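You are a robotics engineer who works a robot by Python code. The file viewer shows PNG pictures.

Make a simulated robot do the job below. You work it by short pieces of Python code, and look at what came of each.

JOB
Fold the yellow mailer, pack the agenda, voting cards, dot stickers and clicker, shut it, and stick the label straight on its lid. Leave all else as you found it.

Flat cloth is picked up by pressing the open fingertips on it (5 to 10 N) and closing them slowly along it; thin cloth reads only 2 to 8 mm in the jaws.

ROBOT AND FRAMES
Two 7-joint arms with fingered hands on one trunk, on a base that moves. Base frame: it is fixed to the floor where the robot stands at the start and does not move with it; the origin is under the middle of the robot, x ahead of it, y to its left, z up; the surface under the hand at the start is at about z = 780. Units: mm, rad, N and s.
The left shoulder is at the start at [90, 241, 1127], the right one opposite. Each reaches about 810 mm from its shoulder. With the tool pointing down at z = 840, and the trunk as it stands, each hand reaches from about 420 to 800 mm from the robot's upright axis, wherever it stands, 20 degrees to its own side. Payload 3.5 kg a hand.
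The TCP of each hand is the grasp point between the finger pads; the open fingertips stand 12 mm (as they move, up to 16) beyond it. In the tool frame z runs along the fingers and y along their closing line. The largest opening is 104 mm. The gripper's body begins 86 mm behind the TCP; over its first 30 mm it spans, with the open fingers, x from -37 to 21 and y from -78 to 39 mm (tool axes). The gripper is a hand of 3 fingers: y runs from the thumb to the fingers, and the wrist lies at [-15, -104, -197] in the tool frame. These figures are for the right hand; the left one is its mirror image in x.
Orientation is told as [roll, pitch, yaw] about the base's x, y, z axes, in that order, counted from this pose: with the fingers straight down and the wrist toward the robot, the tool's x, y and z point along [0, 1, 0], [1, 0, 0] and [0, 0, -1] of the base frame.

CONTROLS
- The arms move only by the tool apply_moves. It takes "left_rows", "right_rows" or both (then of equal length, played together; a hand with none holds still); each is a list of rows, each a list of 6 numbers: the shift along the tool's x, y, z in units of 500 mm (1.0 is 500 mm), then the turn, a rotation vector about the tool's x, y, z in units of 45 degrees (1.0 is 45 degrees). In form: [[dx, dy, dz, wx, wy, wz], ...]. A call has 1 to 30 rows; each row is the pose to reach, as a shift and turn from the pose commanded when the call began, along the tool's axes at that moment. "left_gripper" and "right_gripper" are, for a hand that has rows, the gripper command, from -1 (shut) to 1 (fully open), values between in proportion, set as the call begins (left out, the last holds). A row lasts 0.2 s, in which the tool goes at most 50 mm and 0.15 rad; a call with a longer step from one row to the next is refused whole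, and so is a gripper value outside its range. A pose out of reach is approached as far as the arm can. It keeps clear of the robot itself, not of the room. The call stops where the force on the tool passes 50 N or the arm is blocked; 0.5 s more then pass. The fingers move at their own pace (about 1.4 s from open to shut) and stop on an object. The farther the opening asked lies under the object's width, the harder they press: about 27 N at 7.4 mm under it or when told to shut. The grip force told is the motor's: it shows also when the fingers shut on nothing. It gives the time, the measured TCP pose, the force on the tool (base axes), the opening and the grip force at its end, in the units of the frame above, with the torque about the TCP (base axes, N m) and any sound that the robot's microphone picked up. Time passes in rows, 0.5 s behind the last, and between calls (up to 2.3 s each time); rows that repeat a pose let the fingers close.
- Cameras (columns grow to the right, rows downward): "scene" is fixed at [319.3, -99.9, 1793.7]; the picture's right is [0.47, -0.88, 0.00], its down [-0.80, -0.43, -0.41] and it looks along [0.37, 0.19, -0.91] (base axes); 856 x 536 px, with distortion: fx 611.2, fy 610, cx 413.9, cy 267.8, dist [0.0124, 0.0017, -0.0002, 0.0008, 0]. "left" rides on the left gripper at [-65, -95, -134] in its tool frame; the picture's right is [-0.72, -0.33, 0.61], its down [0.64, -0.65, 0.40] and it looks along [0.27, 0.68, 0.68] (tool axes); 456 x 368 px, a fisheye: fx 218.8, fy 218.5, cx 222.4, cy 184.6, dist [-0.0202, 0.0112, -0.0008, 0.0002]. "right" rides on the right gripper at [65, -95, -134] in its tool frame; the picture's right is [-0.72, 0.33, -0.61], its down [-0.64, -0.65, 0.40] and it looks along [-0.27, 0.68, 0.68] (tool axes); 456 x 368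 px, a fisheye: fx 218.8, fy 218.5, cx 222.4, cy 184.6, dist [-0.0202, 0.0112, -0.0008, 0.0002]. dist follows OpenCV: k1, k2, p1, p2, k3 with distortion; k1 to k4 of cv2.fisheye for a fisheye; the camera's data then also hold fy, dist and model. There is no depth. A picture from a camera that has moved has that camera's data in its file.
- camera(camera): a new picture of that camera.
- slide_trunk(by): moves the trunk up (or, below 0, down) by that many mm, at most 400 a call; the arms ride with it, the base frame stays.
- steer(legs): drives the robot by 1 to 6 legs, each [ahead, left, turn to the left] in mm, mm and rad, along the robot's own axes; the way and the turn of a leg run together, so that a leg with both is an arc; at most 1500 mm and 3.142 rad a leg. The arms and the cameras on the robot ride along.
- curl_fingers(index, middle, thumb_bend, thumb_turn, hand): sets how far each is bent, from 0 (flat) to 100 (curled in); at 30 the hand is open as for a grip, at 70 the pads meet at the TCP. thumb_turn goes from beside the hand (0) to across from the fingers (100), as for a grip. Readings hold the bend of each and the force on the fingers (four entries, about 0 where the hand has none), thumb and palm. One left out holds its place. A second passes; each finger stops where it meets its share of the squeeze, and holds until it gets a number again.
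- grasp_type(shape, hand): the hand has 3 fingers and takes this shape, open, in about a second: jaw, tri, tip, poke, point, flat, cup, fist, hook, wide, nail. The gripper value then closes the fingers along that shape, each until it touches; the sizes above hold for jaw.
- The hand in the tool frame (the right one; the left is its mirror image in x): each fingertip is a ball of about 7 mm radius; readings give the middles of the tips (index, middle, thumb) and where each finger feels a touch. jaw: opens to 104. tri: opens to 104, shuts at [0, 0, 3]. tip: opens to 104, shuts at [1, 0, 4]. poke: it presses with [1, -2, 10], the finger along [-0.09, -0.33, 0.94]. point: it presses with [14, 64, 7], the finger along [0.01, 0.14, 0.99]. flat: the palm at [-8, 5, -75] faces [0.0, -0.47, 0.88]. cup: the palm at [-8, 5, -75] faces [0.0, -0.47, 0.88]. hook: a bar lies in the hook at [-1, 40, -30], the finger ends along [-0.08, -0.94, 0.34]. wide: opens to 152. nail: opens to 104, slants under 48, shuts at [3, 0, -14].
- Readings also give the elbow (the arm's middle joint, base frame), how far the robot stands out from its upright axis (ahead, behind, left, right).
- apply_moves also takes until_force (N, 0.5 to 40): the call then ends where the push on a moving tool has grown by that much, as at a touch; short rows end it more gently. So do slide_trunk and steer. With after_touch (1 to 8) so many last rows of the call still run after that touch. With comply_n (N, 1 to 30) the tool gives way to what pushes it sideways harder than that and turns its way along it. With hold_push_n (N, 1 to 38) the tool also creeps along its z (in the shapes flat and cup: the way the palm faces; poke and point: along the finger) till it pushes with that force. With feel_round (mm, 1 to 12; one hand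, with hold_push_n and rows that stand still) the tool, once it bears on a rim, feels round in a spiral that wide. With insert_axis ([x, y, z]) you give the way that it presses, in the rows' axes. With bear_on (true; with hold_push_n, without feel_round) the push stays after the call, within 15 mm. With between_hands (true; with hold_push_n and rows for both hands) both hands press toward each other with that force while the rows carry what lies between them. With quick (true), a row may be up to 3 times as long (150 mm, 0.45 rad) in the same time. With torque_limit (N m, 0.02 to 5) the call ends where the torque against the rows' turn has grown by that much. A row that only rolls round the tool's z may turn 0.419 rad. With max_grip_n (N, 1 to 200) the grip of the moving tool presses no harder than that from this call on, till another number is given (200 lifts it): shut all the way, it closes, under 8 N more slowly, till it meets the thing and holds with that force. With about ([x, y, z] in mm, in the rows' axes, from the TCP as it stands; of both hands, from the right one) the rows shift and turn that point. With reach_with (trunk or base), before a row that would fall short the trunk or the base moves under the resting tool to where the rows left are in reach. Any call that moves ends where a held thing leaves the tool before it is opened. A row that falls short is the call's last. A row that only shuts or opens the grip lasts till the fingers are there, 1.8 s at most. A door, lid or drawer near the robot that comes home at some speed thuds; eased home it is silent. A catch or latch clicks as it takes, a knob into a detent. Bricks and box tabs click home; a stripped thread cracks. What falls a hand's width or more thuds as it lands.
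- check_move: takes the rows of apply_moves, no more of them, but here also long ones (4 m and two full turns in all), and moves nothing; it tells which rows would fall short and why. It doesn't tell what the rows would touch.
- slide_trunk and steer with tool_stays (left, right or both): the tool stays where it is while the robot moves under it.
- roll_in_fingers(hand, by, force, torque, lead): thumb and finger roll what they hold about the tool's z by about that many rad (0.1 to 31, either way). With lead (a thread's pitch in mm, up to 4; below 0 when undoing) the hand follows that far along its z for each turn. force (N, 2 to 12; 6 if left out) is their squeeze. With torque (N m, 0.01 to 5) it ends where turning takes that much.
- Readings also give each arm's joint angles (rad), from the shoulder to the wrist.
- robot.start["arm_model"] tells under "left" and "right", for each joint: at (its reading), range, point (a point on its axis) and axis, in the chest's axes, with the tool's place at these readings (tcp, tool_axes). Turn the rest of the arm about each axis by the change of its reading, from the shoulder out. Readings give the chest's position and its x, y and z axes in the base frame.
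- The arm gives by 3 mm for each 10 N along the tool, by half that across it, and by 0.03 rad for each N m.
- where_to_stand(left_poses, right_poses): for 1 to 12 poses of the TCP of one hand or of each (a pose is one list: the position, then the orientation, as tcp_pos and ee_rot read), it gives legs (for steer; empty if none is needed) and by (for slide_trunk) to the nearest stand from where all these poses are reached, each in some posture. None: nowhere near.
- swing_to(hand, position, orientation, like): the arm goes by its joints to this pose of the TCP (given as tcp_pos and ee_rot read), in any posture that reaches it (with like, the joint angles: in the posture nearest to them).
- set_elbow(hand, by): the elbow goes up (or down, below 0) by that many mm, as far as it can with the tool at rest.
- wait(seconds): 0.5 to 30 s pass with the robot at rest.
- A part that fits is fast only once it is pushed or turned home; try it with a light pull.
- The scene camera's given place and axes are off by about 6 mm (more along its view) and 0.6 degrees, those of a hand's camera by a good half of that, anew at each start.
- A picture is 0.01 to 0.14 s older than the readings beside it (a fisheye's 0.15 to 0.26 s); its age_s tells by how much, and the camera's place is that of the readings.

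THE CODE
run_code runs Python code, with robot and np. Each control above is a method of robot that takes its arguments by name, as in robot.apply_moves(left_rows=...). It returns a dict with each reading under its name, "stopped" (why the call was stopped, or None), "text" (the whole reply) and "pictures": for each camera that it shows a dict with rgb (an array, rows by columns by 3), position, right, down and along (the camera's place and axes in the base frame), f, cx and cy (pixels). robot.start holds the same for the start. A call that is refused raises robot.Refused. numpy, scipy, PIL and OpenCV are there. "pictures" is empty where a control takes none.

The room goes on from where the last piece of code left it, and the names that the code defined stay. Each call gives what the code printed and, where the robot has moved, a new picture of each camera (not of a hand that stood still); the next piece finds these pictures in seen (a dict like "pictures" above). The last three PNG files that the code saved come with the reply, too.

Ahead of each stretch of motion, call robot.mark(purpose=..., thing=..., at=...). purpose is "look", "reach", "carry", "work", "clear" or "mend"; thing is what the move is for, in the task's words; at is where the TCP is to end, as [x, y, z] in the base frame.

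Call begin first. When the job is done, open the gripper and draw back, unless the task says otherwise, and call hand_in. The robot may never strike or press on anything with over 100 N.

Request:
begin()

```text
The code runs in /workdir/runs/start0.
t: 0.0
left_tcp_pos: [342.1, 451.7, 966.1]
left_ee_rot: [-0.001, 0.0, 0.0]
left_contact_force: [-0.7, 0.7, -0.1]
left_ft_torque: [0.03, 0.0, 0.0]
left_opening: 103.4
left_grasp_force: 0.1
left_shape: jaw
left_bend: [30.0, 30.0, 30.0, 97.0]
left_finger forces: [0.0, 0.1, 0.1, 0.0, 0.0, 0.0]
left_fingertips: [[-5.8, 58.0, 2.8], [10.7, 58.6, 3.9], [0.1, -59.4, 1.8]]
left_joint angles: [-0.178, 0.899, 1.035, 2.367, 1.276, -1.745, 0.188]
left_elbow: [44.2, 489.5, 961.7]
right_tcp_pos: [518.6, -28.8, 1001.5]
right_ee_rot: [0.0, 0.001, 0.0]
right_contact_force: [1.1, -0.6, 0.0]
right_ft_torque: [0.04, 0.01, -0.02]
right_opening: 103.6
right_grasp_force: 0.0
right_shape: jaw
right_bend: [30.0, 30.0, 30.0, 97.0]
right_finger forces: [0.0, 0.0, 0.0, 0.0, 0.0, 0.0]
right_fingertips: [[6.2, 57.3, 3.3], [-10.8, 59.3, 3.3], [0.5, -59.9, 1.5]]
right_joint angles: [1.613, 0.288, -1.157, 1.89, 0.857, -1.881, 1.321]
right_elbow: [385.5, -301.0, 1095.6]
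trunk travel left (down, up): [-225.0, 529.0]
robot x, y, heading: [-3.8, 0.6, -0.0]
stands out: [595.0, 240.0, 560.0, 363.0]
chest position: [70.1, 0.1, 1130.6]
chest axes: [[0.9807, 0.0, -0.1953], [0.0, 1.0, 0.0], [0.1953, 0.0, 0.9807]]
at 0 s; pictures: scene, right, left
```

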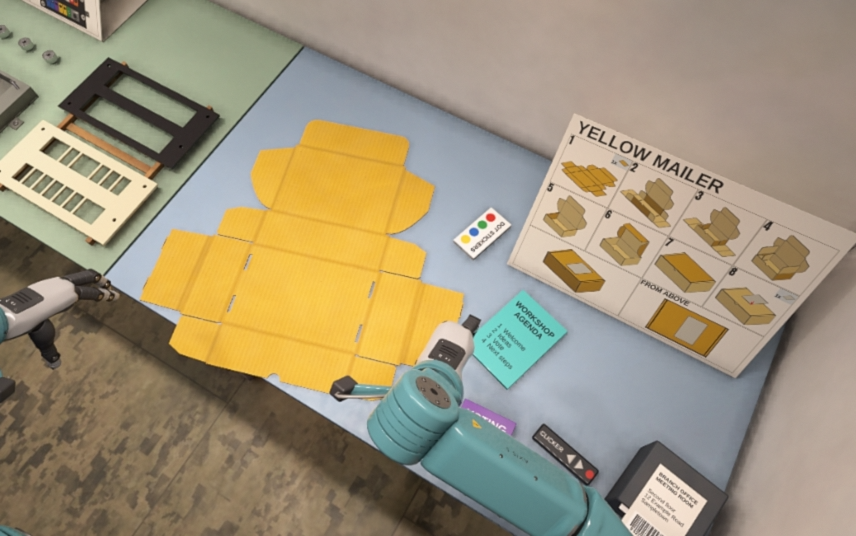

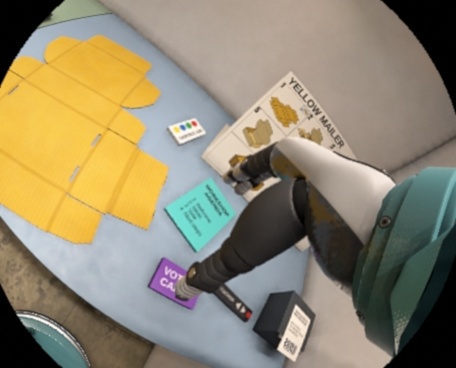

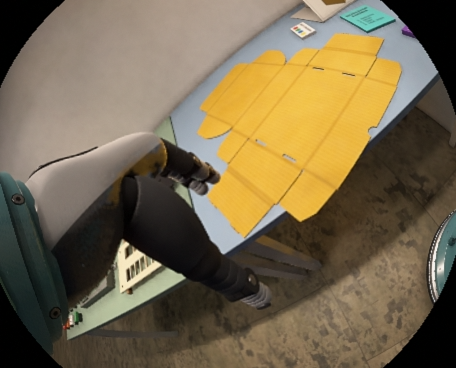

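```python
from PIL import Image
import cv2, json
S=robot.start
print(S.keys())
print(S['text'] if 'text' in S else '')
for k,v in S['pictures'].items():
    print(k,{a:b for a,b in v.items() if a!='rgb'})
print(S['arm_model'])
im=S['pictures']['scene']['rgb']
def crop(im,x0,y0,x1,y1,s,name):
    c=im[y0:y1,x0:x1]
    c=cv2.resize(c,None,fx=s,fy=s,interpolation=cv2.INTER_CUBIC)
    Image.fromarray(c).save(name)
crop(im,500,100,856,390,4,'a.png')
crop(im,120,100,490,410,4,'b.png')
crop(im,430,190,760,536,3,'c.png')
```

```text
dict_keys(['stopped', 'text', 't', 'left_tcp_pos', 'left_ee_rot', 'left_contact_force', 'left_ft_torque', 'left_opening', 'left_grasp_force', 'left_shape', 'left_bend', 'left_finger forces', 'left_fingertips', 'left_joint angles', 'left_elbow', 'right_tcp_pos', 'right_ee_rot', 'right_contact_force', 'right_ft_torque', 'right_opening', 'right_grasp_force', 'right_shape', 'right_bend', 'right_finger forces', 'right_fingertips', 'right_joint angles', 'right_elbow', 'trunk travel left (down, up)', 'robot x, y, heading', 'stands out', 'chest position', 'chest axes', 'pictures', 'arm_model'])
t: 0.0
left_tcp_pos: [342.1, 451.7, 966.1]
left_ee_rot: [-0.001, 0.0, 0.0]
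left_contact_force: [-0.7, 0.7, -0.1]
left_ft_torque: [0.03, 0.0, 0.0]
left_opening: 103.4
left_grasp_force: 0.1
left_shape: jaw
left_bend: [30.0, 30.0, 30.0, 97.0]
left_finger forces: [0.0, 0.1, 0.1, 0.0, 0.0, 0.0]
left_fingertips: [[-5.8, 58.0, 2.8], [10.7, 58.6, 3.9], [0.1, -59.4, 1.8]]
left_joint angles: [-0.178, 0.899, 1.035, 2.367, 1.276, -1.745, 0.188]
left_elbow: [44.2, 489.5, 961.7]
right_tcp_pos: [518.6, -28.8, 1001.5]
right_ee_rot: [0.0, 0.001, 0.0]
right_contact_force: [1.1, -0.6, 0.0]
right_ft_torque: [0.04, 0.01, -0.02]
right_opening: 103.6
right_grasp_force: 0.0
right_shape: jaw
right_bend: [30.0, 30.0, 30.0, 97.0]
right_finger forces: [0.0, 0.0, 0.0, 0.0, 0.0, 0.0]
right_fingertips: [[6.2, 57.3, 3.3], [-10.8, 59.3, 3.3], [0.5, -59.9, 1.5]]
right_joint angles: [1.613, 0.288, -1.157, 1.89, 0.857, -1.881, 1.321]
right_elbow: [385.5, -301.0, 1095.6]
trunk travel left (down, up): [-225.0, 529.0]
robot x, y, heading: [-3.8, 0.6, -0.0]
stands out: [595.0, 240.0, 560.0, 363.0]
chest position: [70.1, 0.1, 1130.6]
chest axes: [[0.9807, 0.0, -0.1953], [0.0, 1.0, 0.0], [0.1953, 0.0, 0.9807]]
scene {'position': array([ 319.3,  -99.9, 1793.7]), 'right': array([ 0.4691, -0.8831,  0.    ]), 'down': array([-0.8036, -0.4269, -0.4147]), 'along': array([ 0.3662,  0.1945, -0.91  ]), 'f': 611.2, 'cx': 413.9, 'cy': 267.8, 'fy': 610.0, 'dist': array([ 0.0124,  0.0017, -0.0002,  0.0008,  0.    ]), 'model': 'radial', 'age_s': 0.093}
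right {'position': array([ 423.4,   36.8, 1137.1]), 'right': array([ 0.3262, -0.7187,  0.6139]), 'down': array([-0.6528, -0.641 , -0.4036]), 'along': array([ 0.6837, -0.2691, -0.6783]), 'f': 218.8, 'cx': 222.4, 'cy': 184.6, 'fy': 218.5, 'dist': array([-0.0202,  0.0112, -0.0008,  0.0002]), 'model': 'fisheye', 'age_s': 0.229}
left {'position': array([ 247.3,  387.5, 1099.8]), 'right': array([-0.3273, -0.72  , -0.6119]), 'down': array([-0.651 ,  0.6412, -0.4062]), 'along': array([ 0.6848,  0.2655, -0.6787]), 'f': 218.8, 'cx': 222.4, 'cy': 184.6, 'fy': 218.5, 'dist': array([-0.0202,  0.0112, -0.0008,  0.0002]), 'model': 'fisheye', 'age_s': 0.19}
{'left': {'at': [-0.1782, 0.89867, 1.03533, 2.36614, 1.27601, -1.74603, 0.18815], 'range': [[-1.15192, 2.96706], [-0.40143, 2.56563], [-2.56563, 2.56563], [0.03491, 2.51327], [-2.86234, 2.86234], [-2.00713, 2.00713], [-3.00197, 3.00197]], 'point': [[20.0, 173.5, 0.0], [20.0, 240.5, 0.0], [10.0, 311.3, -55.4], [4.6, 491.9, -168.4], [60.9, 502.3, -94.3], [158.2, 467.4, 64.3], [199.2, 467.4, 27.7]], 'axis': [[0.0, -1.0, 0.0], [0.9842, 0.0, -0.1773], [0.1104, -0.7825, 0.6128], [0.7756, -0.3177, -0.5454], [-0.5139, 0.1839, -0.8379], [-0.1253, -0.9824, -0.1387], [-0.746, 0.0012, 0.6659]], 'slides': [False, False, False, False, False, False, False], 'tcp': [299.1, 452.1, -108.8], 'tool_axes': [[0.0008, 1.0, -0.0009], [0.9808, -0.0006, 0.1951], [0.1951, -0.001, -0.9808]]}, 'right': {'at': [1.61356, 0.28728, -1.15768, 1.89106, 0.85748, -1.88199, 1.32191], 'range': [[-1.15192, 2.96706], [-0.40143, 2.56563], [-2.56563, 2.56563], [0.03491, 2.51327], [-2.86234, 2.86234], [-2.00713, 2.00713], [-3.00197, 3.00197]], 'point': [[20.0, -173.5, 0.0], [20.0, -240.5, 0.0], [106.7, -266.2, 3.7], [315.9, -300.7, 24.2], [337.9, -218.3, 62.7], [324.3, -43.6,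 134.4], [365.3, -43.6, 97.7]], 'axis': [[0.0, -1.0, 0.0], [0.0427, 0.0, -0.9991], [0.9582, -0.2833, 0.0409], [-0.1527, -0.385, 0.9102], [-0.0718, 0.9229, 0.3783], [0.6455, -0.2462, 0.723], [0.7459, -0.0006, -0.6661]], 'slides': [False, False, False, False, False, False, False], 'tcp': [465.1, -28.6, -38.8], 'tool_axes': [[0.0003, 1.0, -0.0005], [0.9808, -0.0002, 0.1948], [0.1948, -0.0006, -0.9808]]}}
at 0 s; pictures: a.png, b.png, c.png
```

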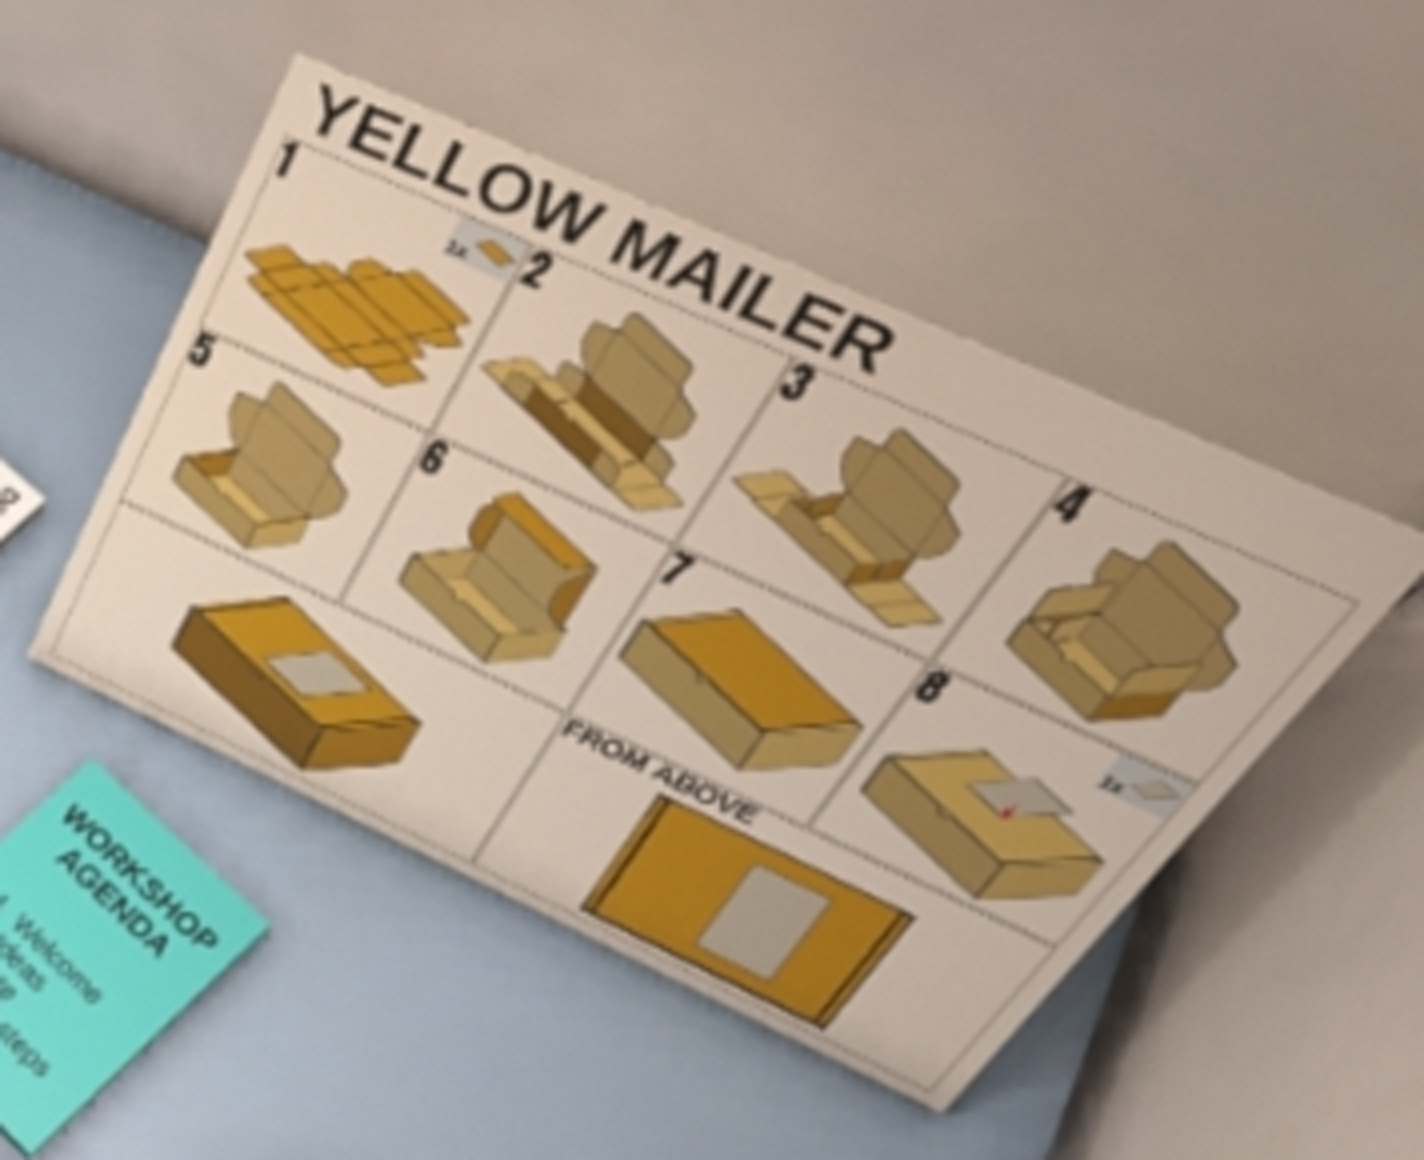

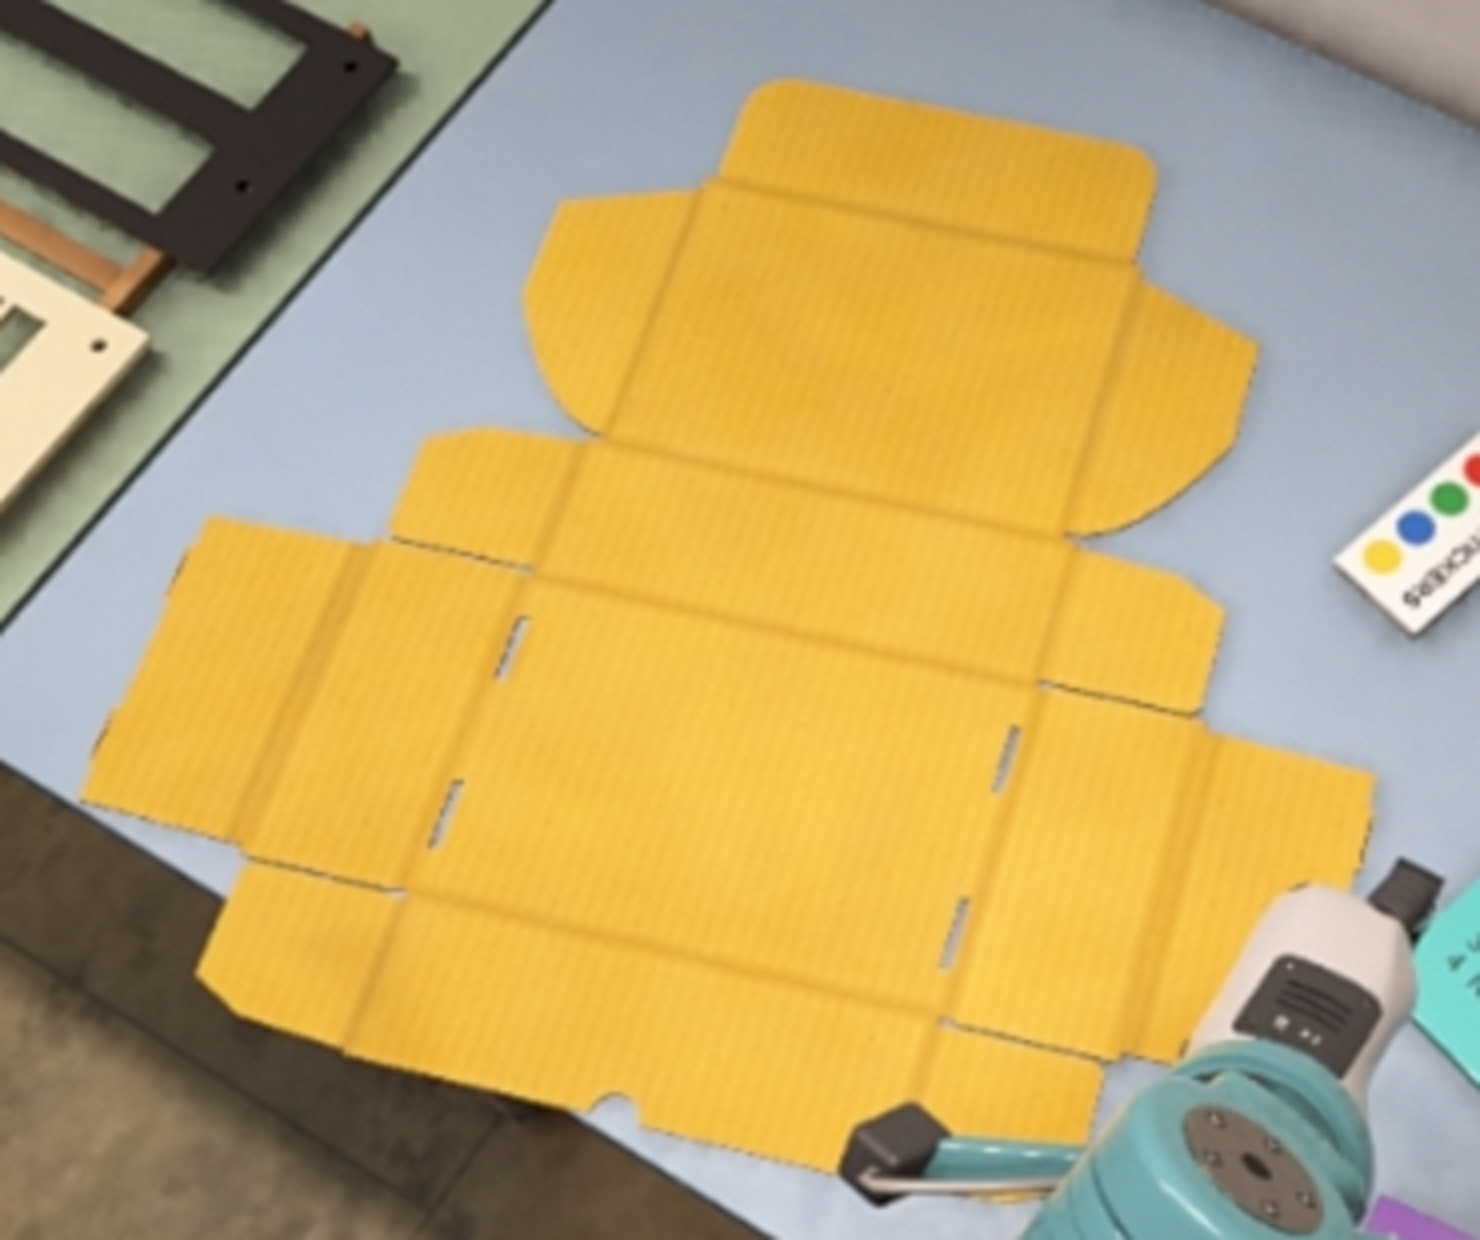

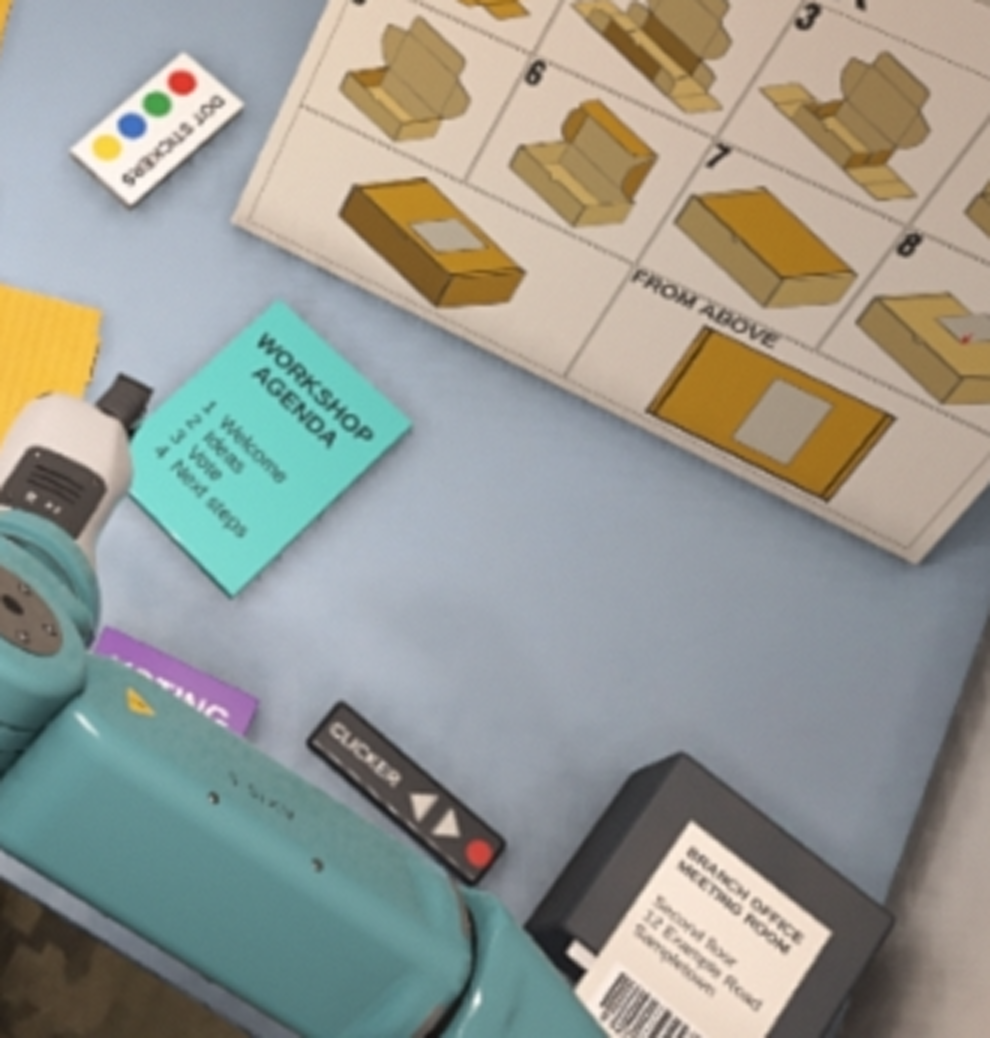

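```python
from scipy.spatial.transform import Rotation as Rot
from PIL import ImageDraw
def proj(cam,P):
    P=np.asarray(P,float); sh=P.shape[:-1]; P=P.reshape(-1,3)-np.asarray(cam['position'])
    x=P@np.asarray(cam['right']); y=P@np.asarray(cam['down']); z=P@np.asarray(cam['along'])
    d=cam['dist']
    if cam['model']=='fisheye':
        r=np.hypot(x,y); th=np.arctan2(r,z)
        td=th*(1+d[0]*th**2+d[1]*th**4+d[2]*th**6+d[3]*th**8)
        s=td/np.maximum(r,1e-9); u=x*s; v=y*s
    else:
        a=x/z;b=y/z;r2=a*a+b*b
        k=1+d[0]*r2+d[1]*r2**2+d[4]*r2**3
        u=a*k+2*d[2]*a*b+d[3]*(r2+2*a*a); v=b*k+d[2]*(r2+2*b*b)+2*d[3]*a*b
    return np.stack([cam['cx']+cam['f']*u,cam['cy']+cam['fy']*v],-1).reshape(sh+(2,))
def ray(cam,uv):
    K=np.array([[cam['f'],0,cam['cx']],[0,cam['fy'],cam['cy']],[0,0,1.]])
    d=np.array(cam['dist'],float)
    if cam['model']=='fisheye':
        u=(uv[0]-cam['cx'])/cam['f']; v=(uv[1]-cam['cy'])/cam['fy']; td=np.hypot(u,v); th=td
        for _ in range(20): th=td/(1+d[0]*th**2+d[1]*th**4+d[2]*th**6+d[3]*th**8)
        c=np.array([u/td*np.sin(th),v/td*np.sin(th),np.cos(th)])
    else:
        p=cv2.undistortPoints(np.array([[uv]],float),K,d)[0,0]; c=np.array([p[0],p[1],1.])
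    r=c[0]*np.asarray(cam['right'])+c[1]*np.asarray(cam['down'])+c[2]*np.asarray(cam['along'])
    return r/np.linalg.norm(r)
def bp(cam,uv,z=780):
    r=ray(cam,uv); p=np.asarray(cam['position']); return p+r*(z-p[2])/r[2]
def tri(obs):
    A=np.zeros((3,3));b=np.zeros(3)
    for cam,uv in obs:
        r=ray(cam,uv);M=np.eye(3)-np.outer(r,r);A+=M;b+=M@np.asarray(cam['position'])
    p=np.linalg.solve(A,b)
    return p,[float(np.linalg.norm(np.cross(p-np.asarray(c['position']),ray(c,uv)))) for c,uv in obs]
def ortho(cam,x0,x1,y0,y1,z=780,s=2,name=None,grid=50):
    # up = +x, left = +y
    xs=x1-np.arange(int((x1-x0)*s))/s; ys=y1-np.arange(int((y1-y0)*s))/s
    X,Y=np.meshgrid(xs,ys,indexing='ij')
    uv=proj(cam,np.stack([X,Y,np.full_like(X,z)],-1)).astype(np.float32)
    o=cv2.remap(np.ascontiguousarray(cam['rgb']),uv[...,0],uv[...,1],cv2.INTER_CUBIC)
    if grid:
        o=o.copy()
        for x in range(int(np.ceil(x0/grid)*grid),int(x1),grid):
            r=int(round((x1-x)*s)); cv2.putText(o,str(x),(2,r+4),0,0.45,(255,0,0),1)
            for y in range(int(np.ceil(y0/grid)*grid),int(y1),grid):
                c=int(round((y1-y)*s)); cv2.drawMarker(o,(c,r),(255,0,0),cv2.MARKER_CROSS,7,1)
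        for y in range(int(np.ceil(y0/grid)*grid),int(y1),grid):
            c=int(round((y1-y)*s)); cv2.putText(o,str(y),(c-14,14),0,0.45,(255,0,0),1)
    if name: Image.fromarray(o).save(name)
    return o
def snap(name,n=4):
    cs=[robot.camera(camera=name)['pictures'][name] for _ in range(n)]
    c=dict(cs[-1]); c['rgb']=np.mean([k['rgb'].astype(float) for k in cs],0).round().astype(np.uint8); return c
sc0=snap('scene');r0=snap('right');l0=snap('left')
ortho(sc0,330,1000,-600,560,z=781,s=1.5,name='a.png')
ortho(r0,330,1000,-600,560,z=781,s=1.5,name='b.png')
ortho(l0,330,1000,-600,560,z=781,s=1.5,name='c.png')
```

```text
at 0 s; pictures: a.png, b.png, c.png
```

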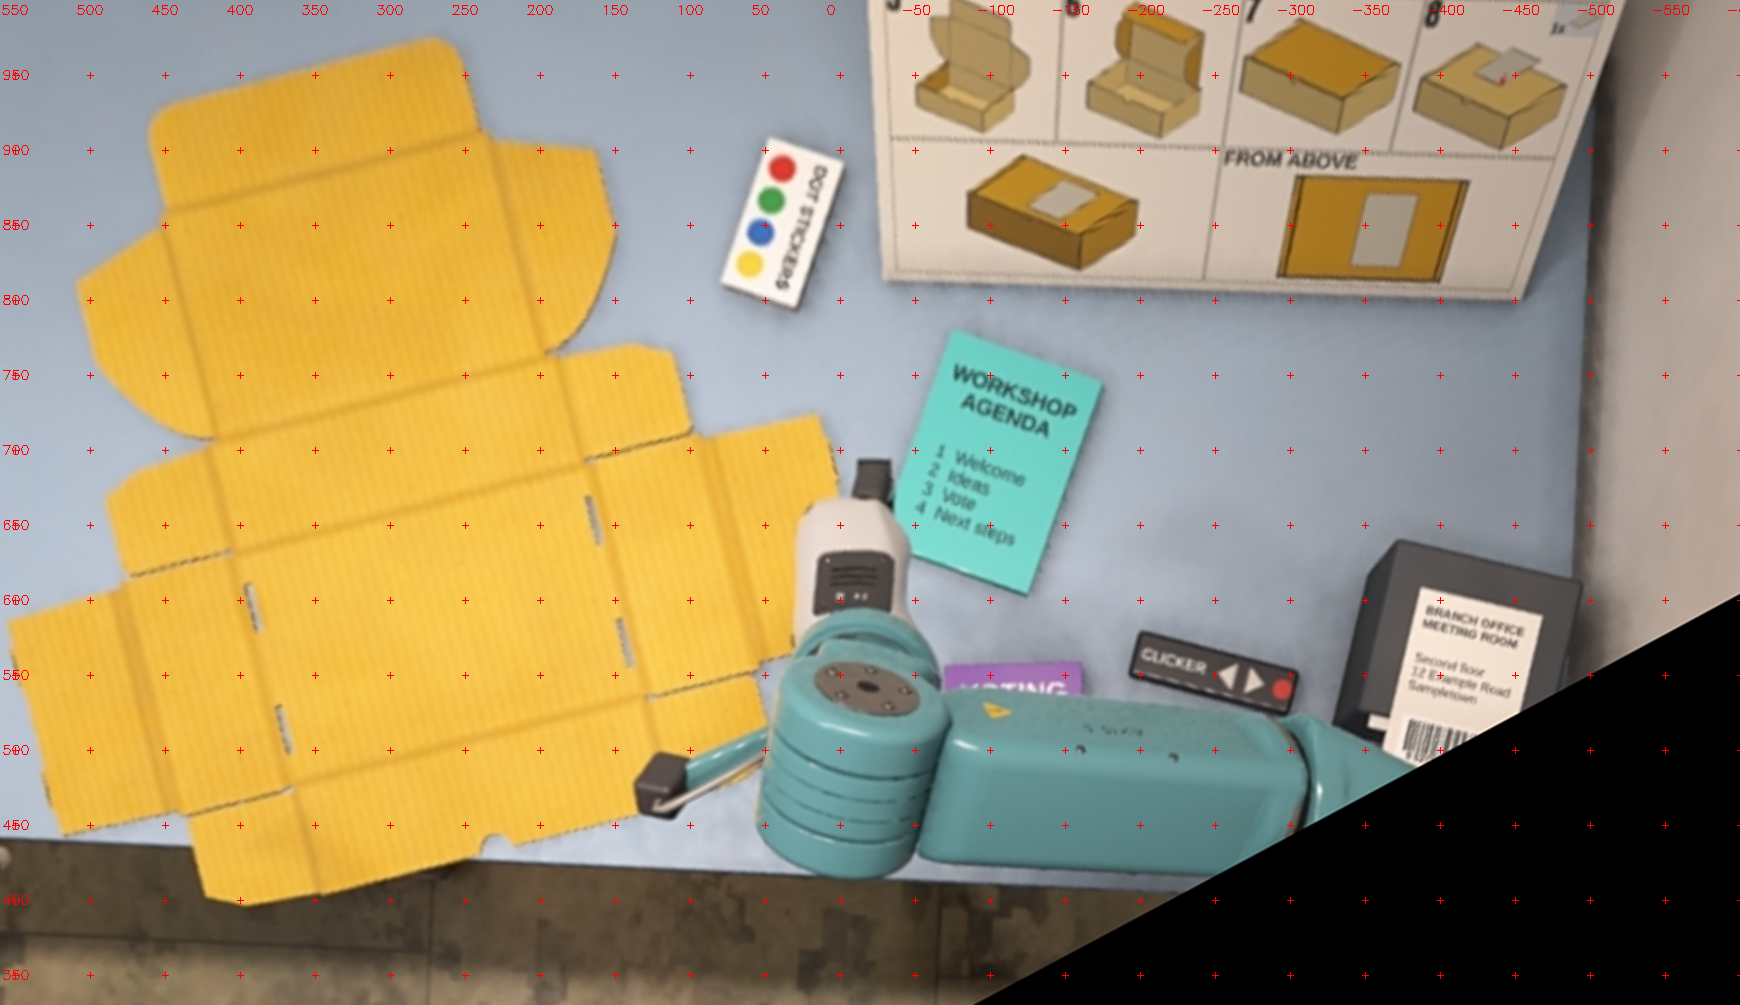

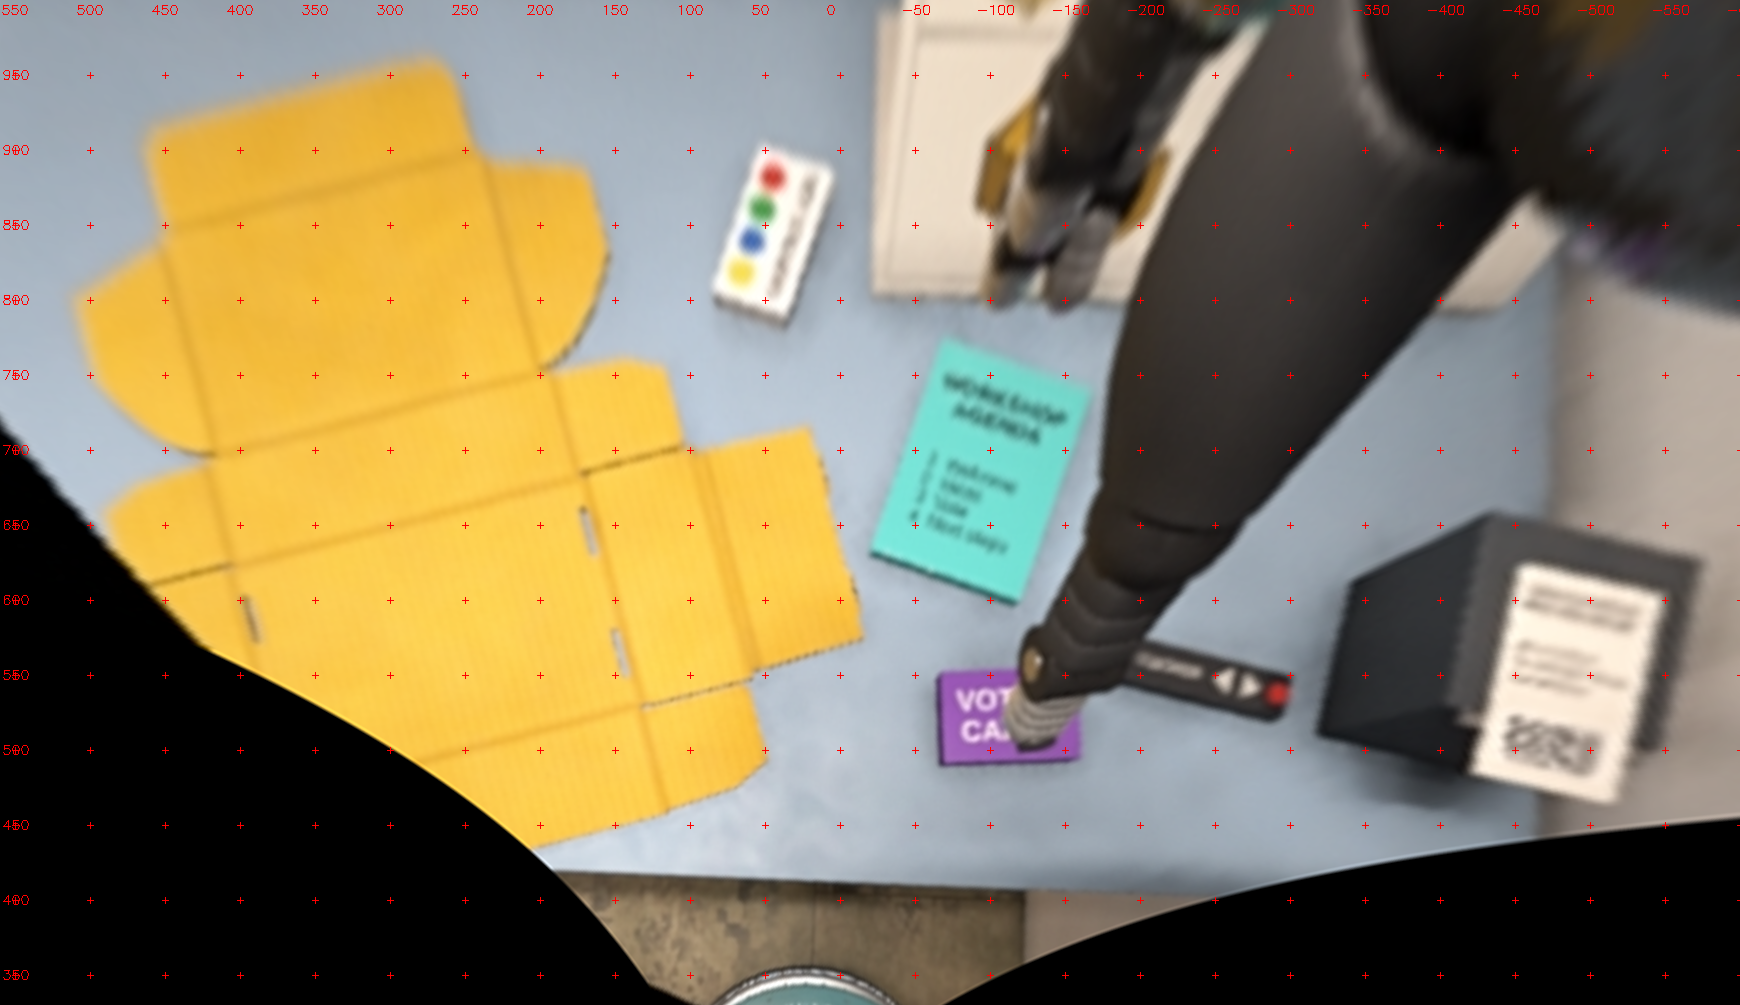

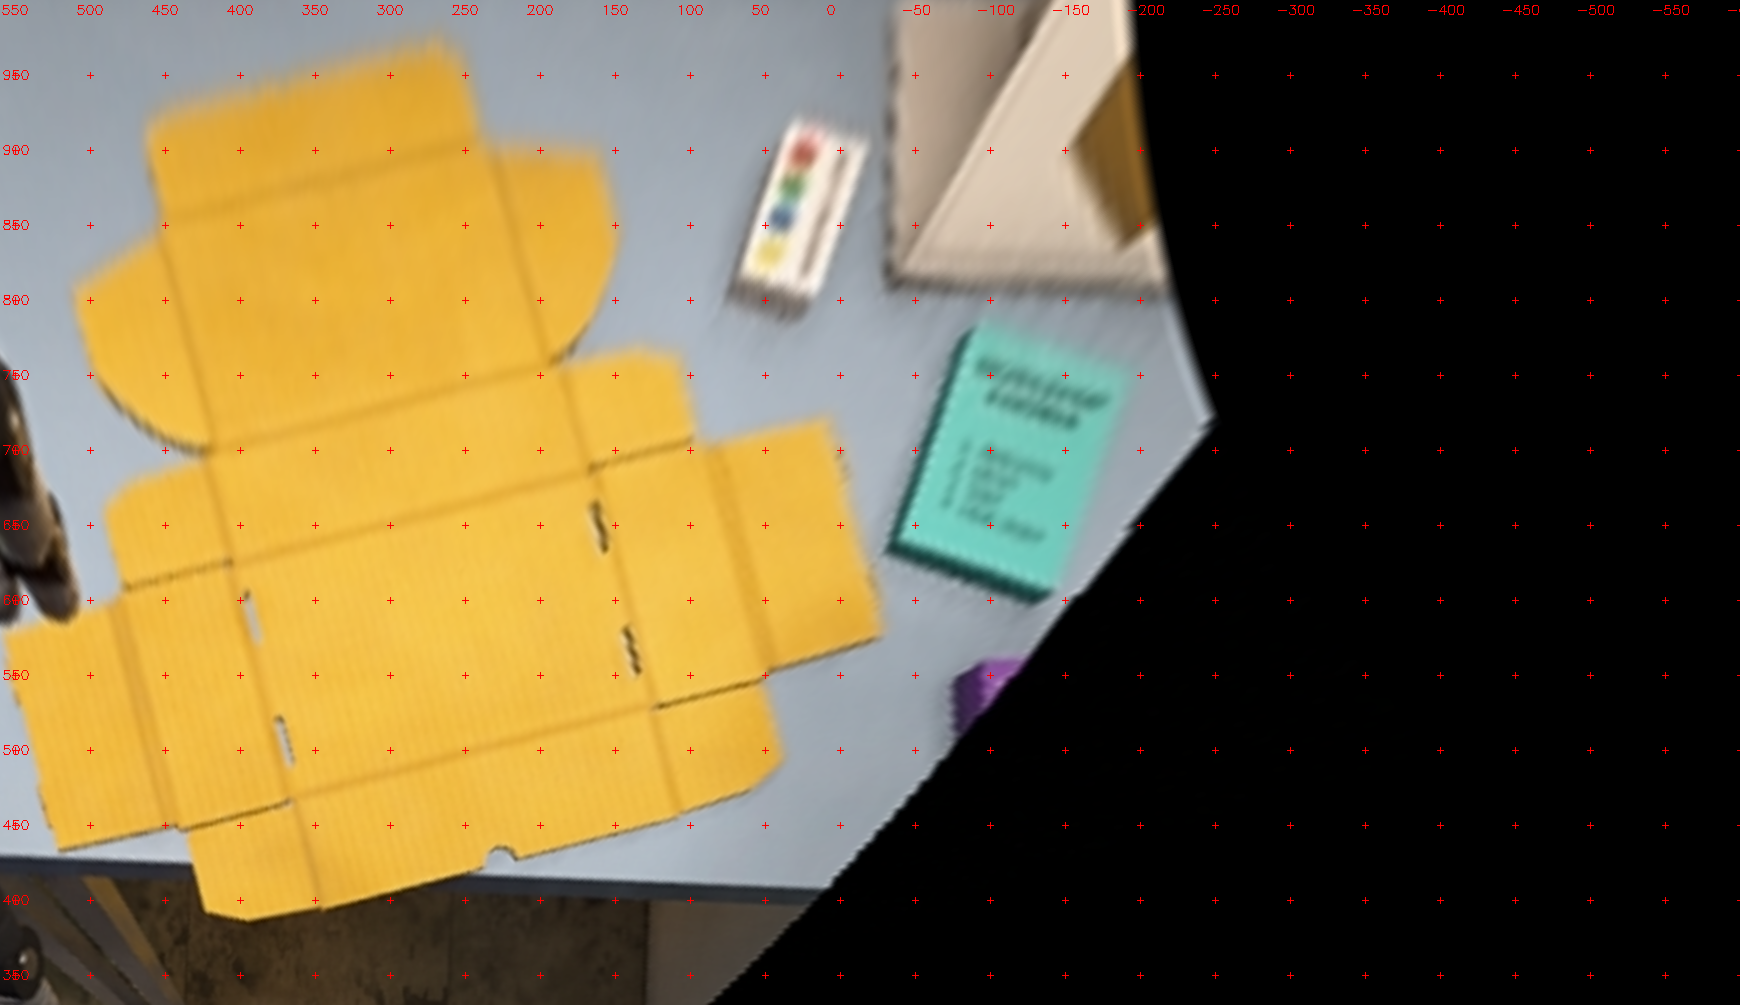

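```python
sc0=snap('scene',12)
src=np.float32([[574,113],[860,234.5],[735.5,377.5],[507.5,264]])
W,H=1800,1300
M=cv2.getPerspectiveTransform(src,np.float32([[0,0],[W,0],[W,H],[0,H]]))
o=cv2.warpPerspective(sc0['rgb'],M,(W,H),flags=cv2.INTER_LANCZOS4)
Image.fromarray(o).save('a.png')
crop(r0['rgb'],200,200,340,368,7,'b.png')
```

```text
at 0 s; pictures: a.png, b.png
```

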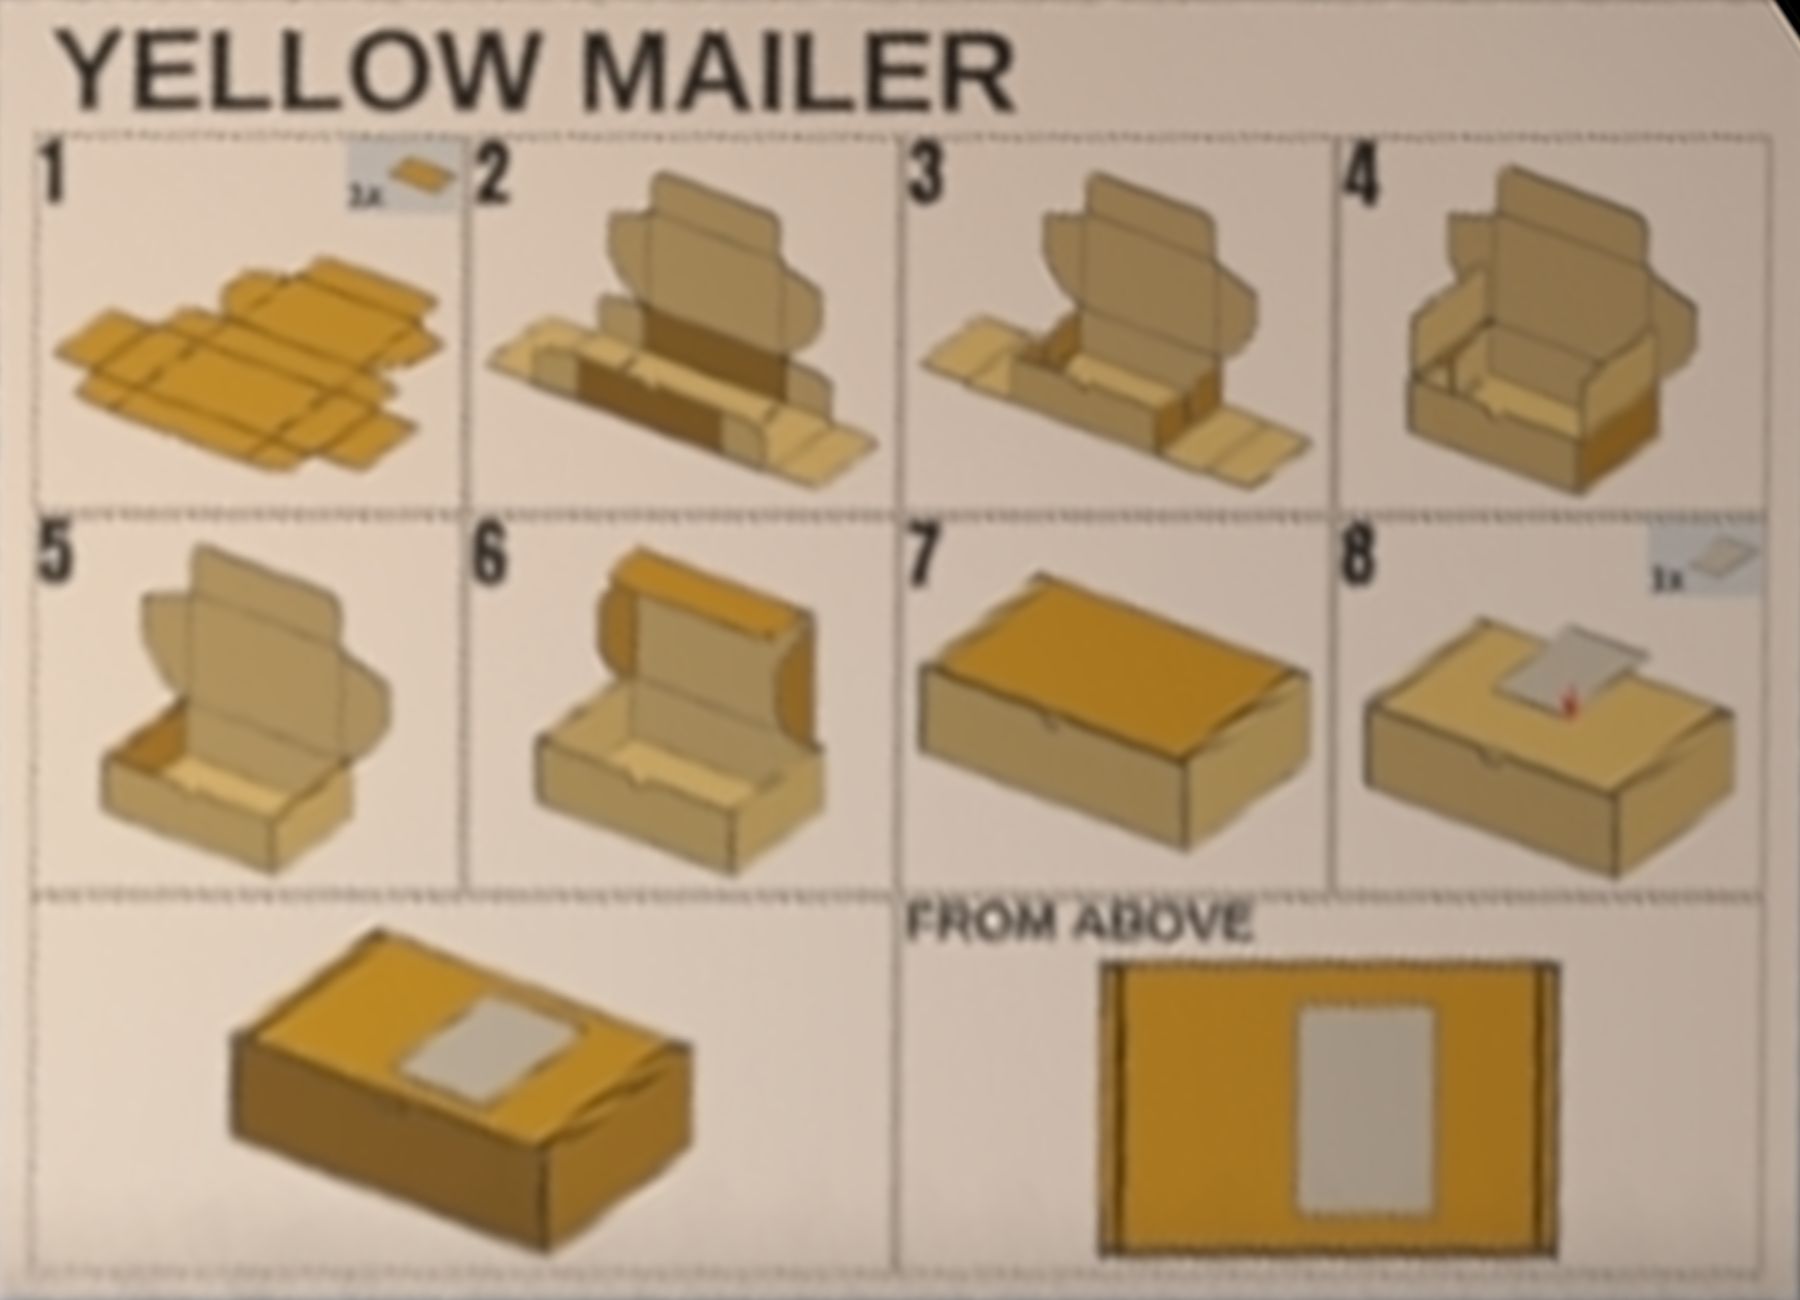

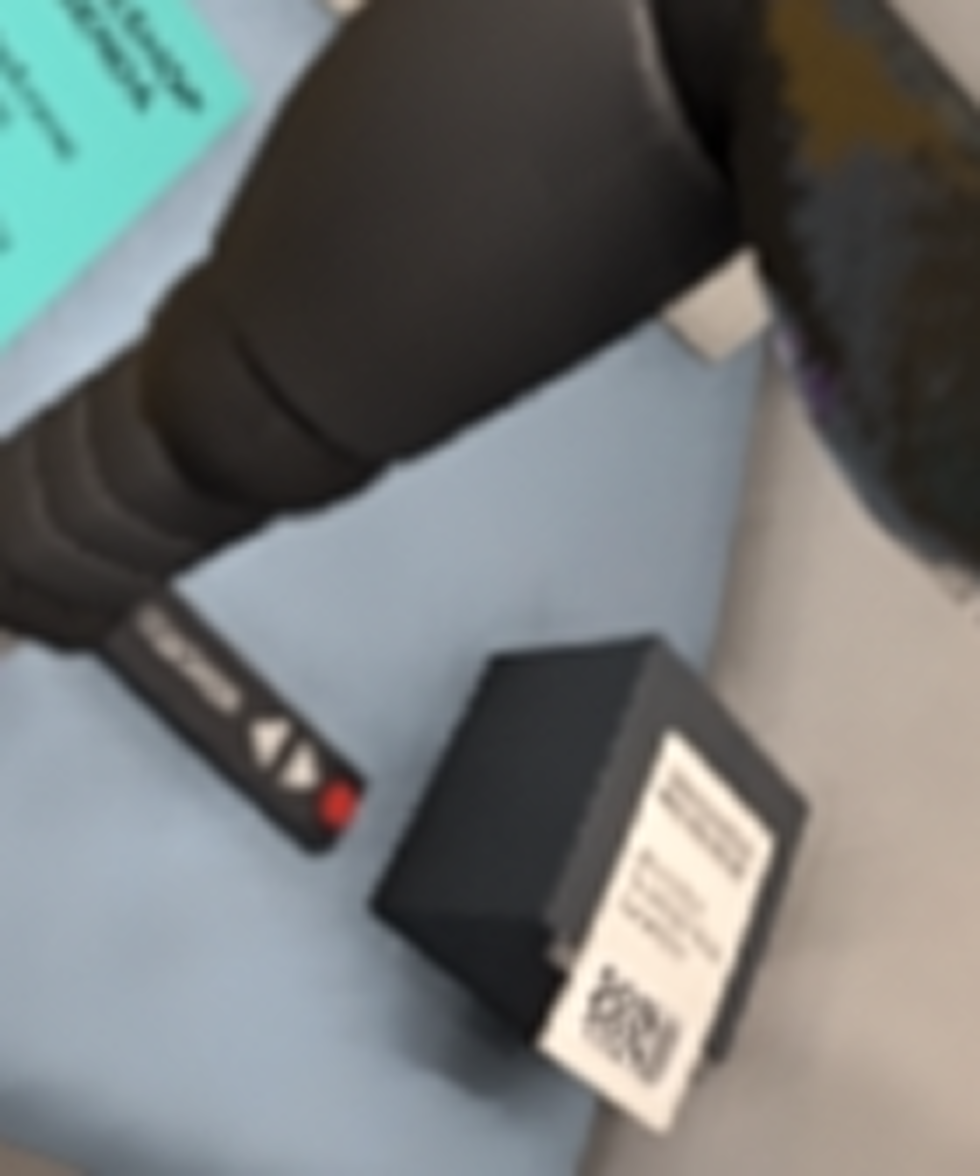

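```python
def frame(o,ang):
    c,s=np.cos(ang),np.sin(ang)
    T=np.eye(4);T[:3,:3]=[[c,-s,0],[s,c,0],[0,0,1]];T[:3,3]=o;return T
def xf(T,P):
    P=np.asarray(P,float);return P@T[:3,:3].T+T[:3,3]
def orthoT(cam,T,x0,x1,y0,y1,z=0,s=2,name=None,grid=20,lab=None):
    xs=x1-np.arange(int((x1-x0)*s))/s; ys=y1-np.arange(int((y1-y0)*s))/s
    X,Y=np.meshgrid(xs,ys,indexing='ij')
    uv=proj(cam,xf(T,np.stack([X,Y,np.full_like(X,z)],-1))).astype(np.float32)
    o=cv2.remap(np.ascontiguousarray(cam['rgb']),uv[...,0],uv[...,1],cv2.INTER_CUBIC)
    if grid:
        o=o.copy()
        for x in range(int(np.ceil(x0/grid)*grid),int(x1),grid):
            r=int(round((x1-x)*s)); cv2.putText(o,str(x),(2,r+4),0,0.4,(255,0,0),1)
            for y in range(int(np.ceil(y0/grid)*grid),int(y1),grid):
                c=int(round((y1-y)*s)); cv2.drawMarker(o,(c,r),(255,0,0),cv2.MARKER_CROSS,5,1)
        for y in range(int(np.ceil(y0/grid)*grid),int(y1),grid):
            c=int(round((y1-y)*s)); cv2.putText(o,str(y),(c-14,14),0,0.4,(255,0,0),1)
    if name: Image.fromarray(o).save(name)
    return o
T0=frame([583.3,266.9,781],np.radians(14.4))
r0=snap('right',8);l0=snap('left',8)
orthoT(sc0,T0,-180,400,-300,300,s=2.5,name='a.png')
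orthoT(l0,T0,-180,400,-300,300,s=2.5,name='b.png')
crop(l0['rgb'],180,20,440,250,6,'c.png')
```

```text
at 0 s; pictures: a.png, b.png, c.png
```

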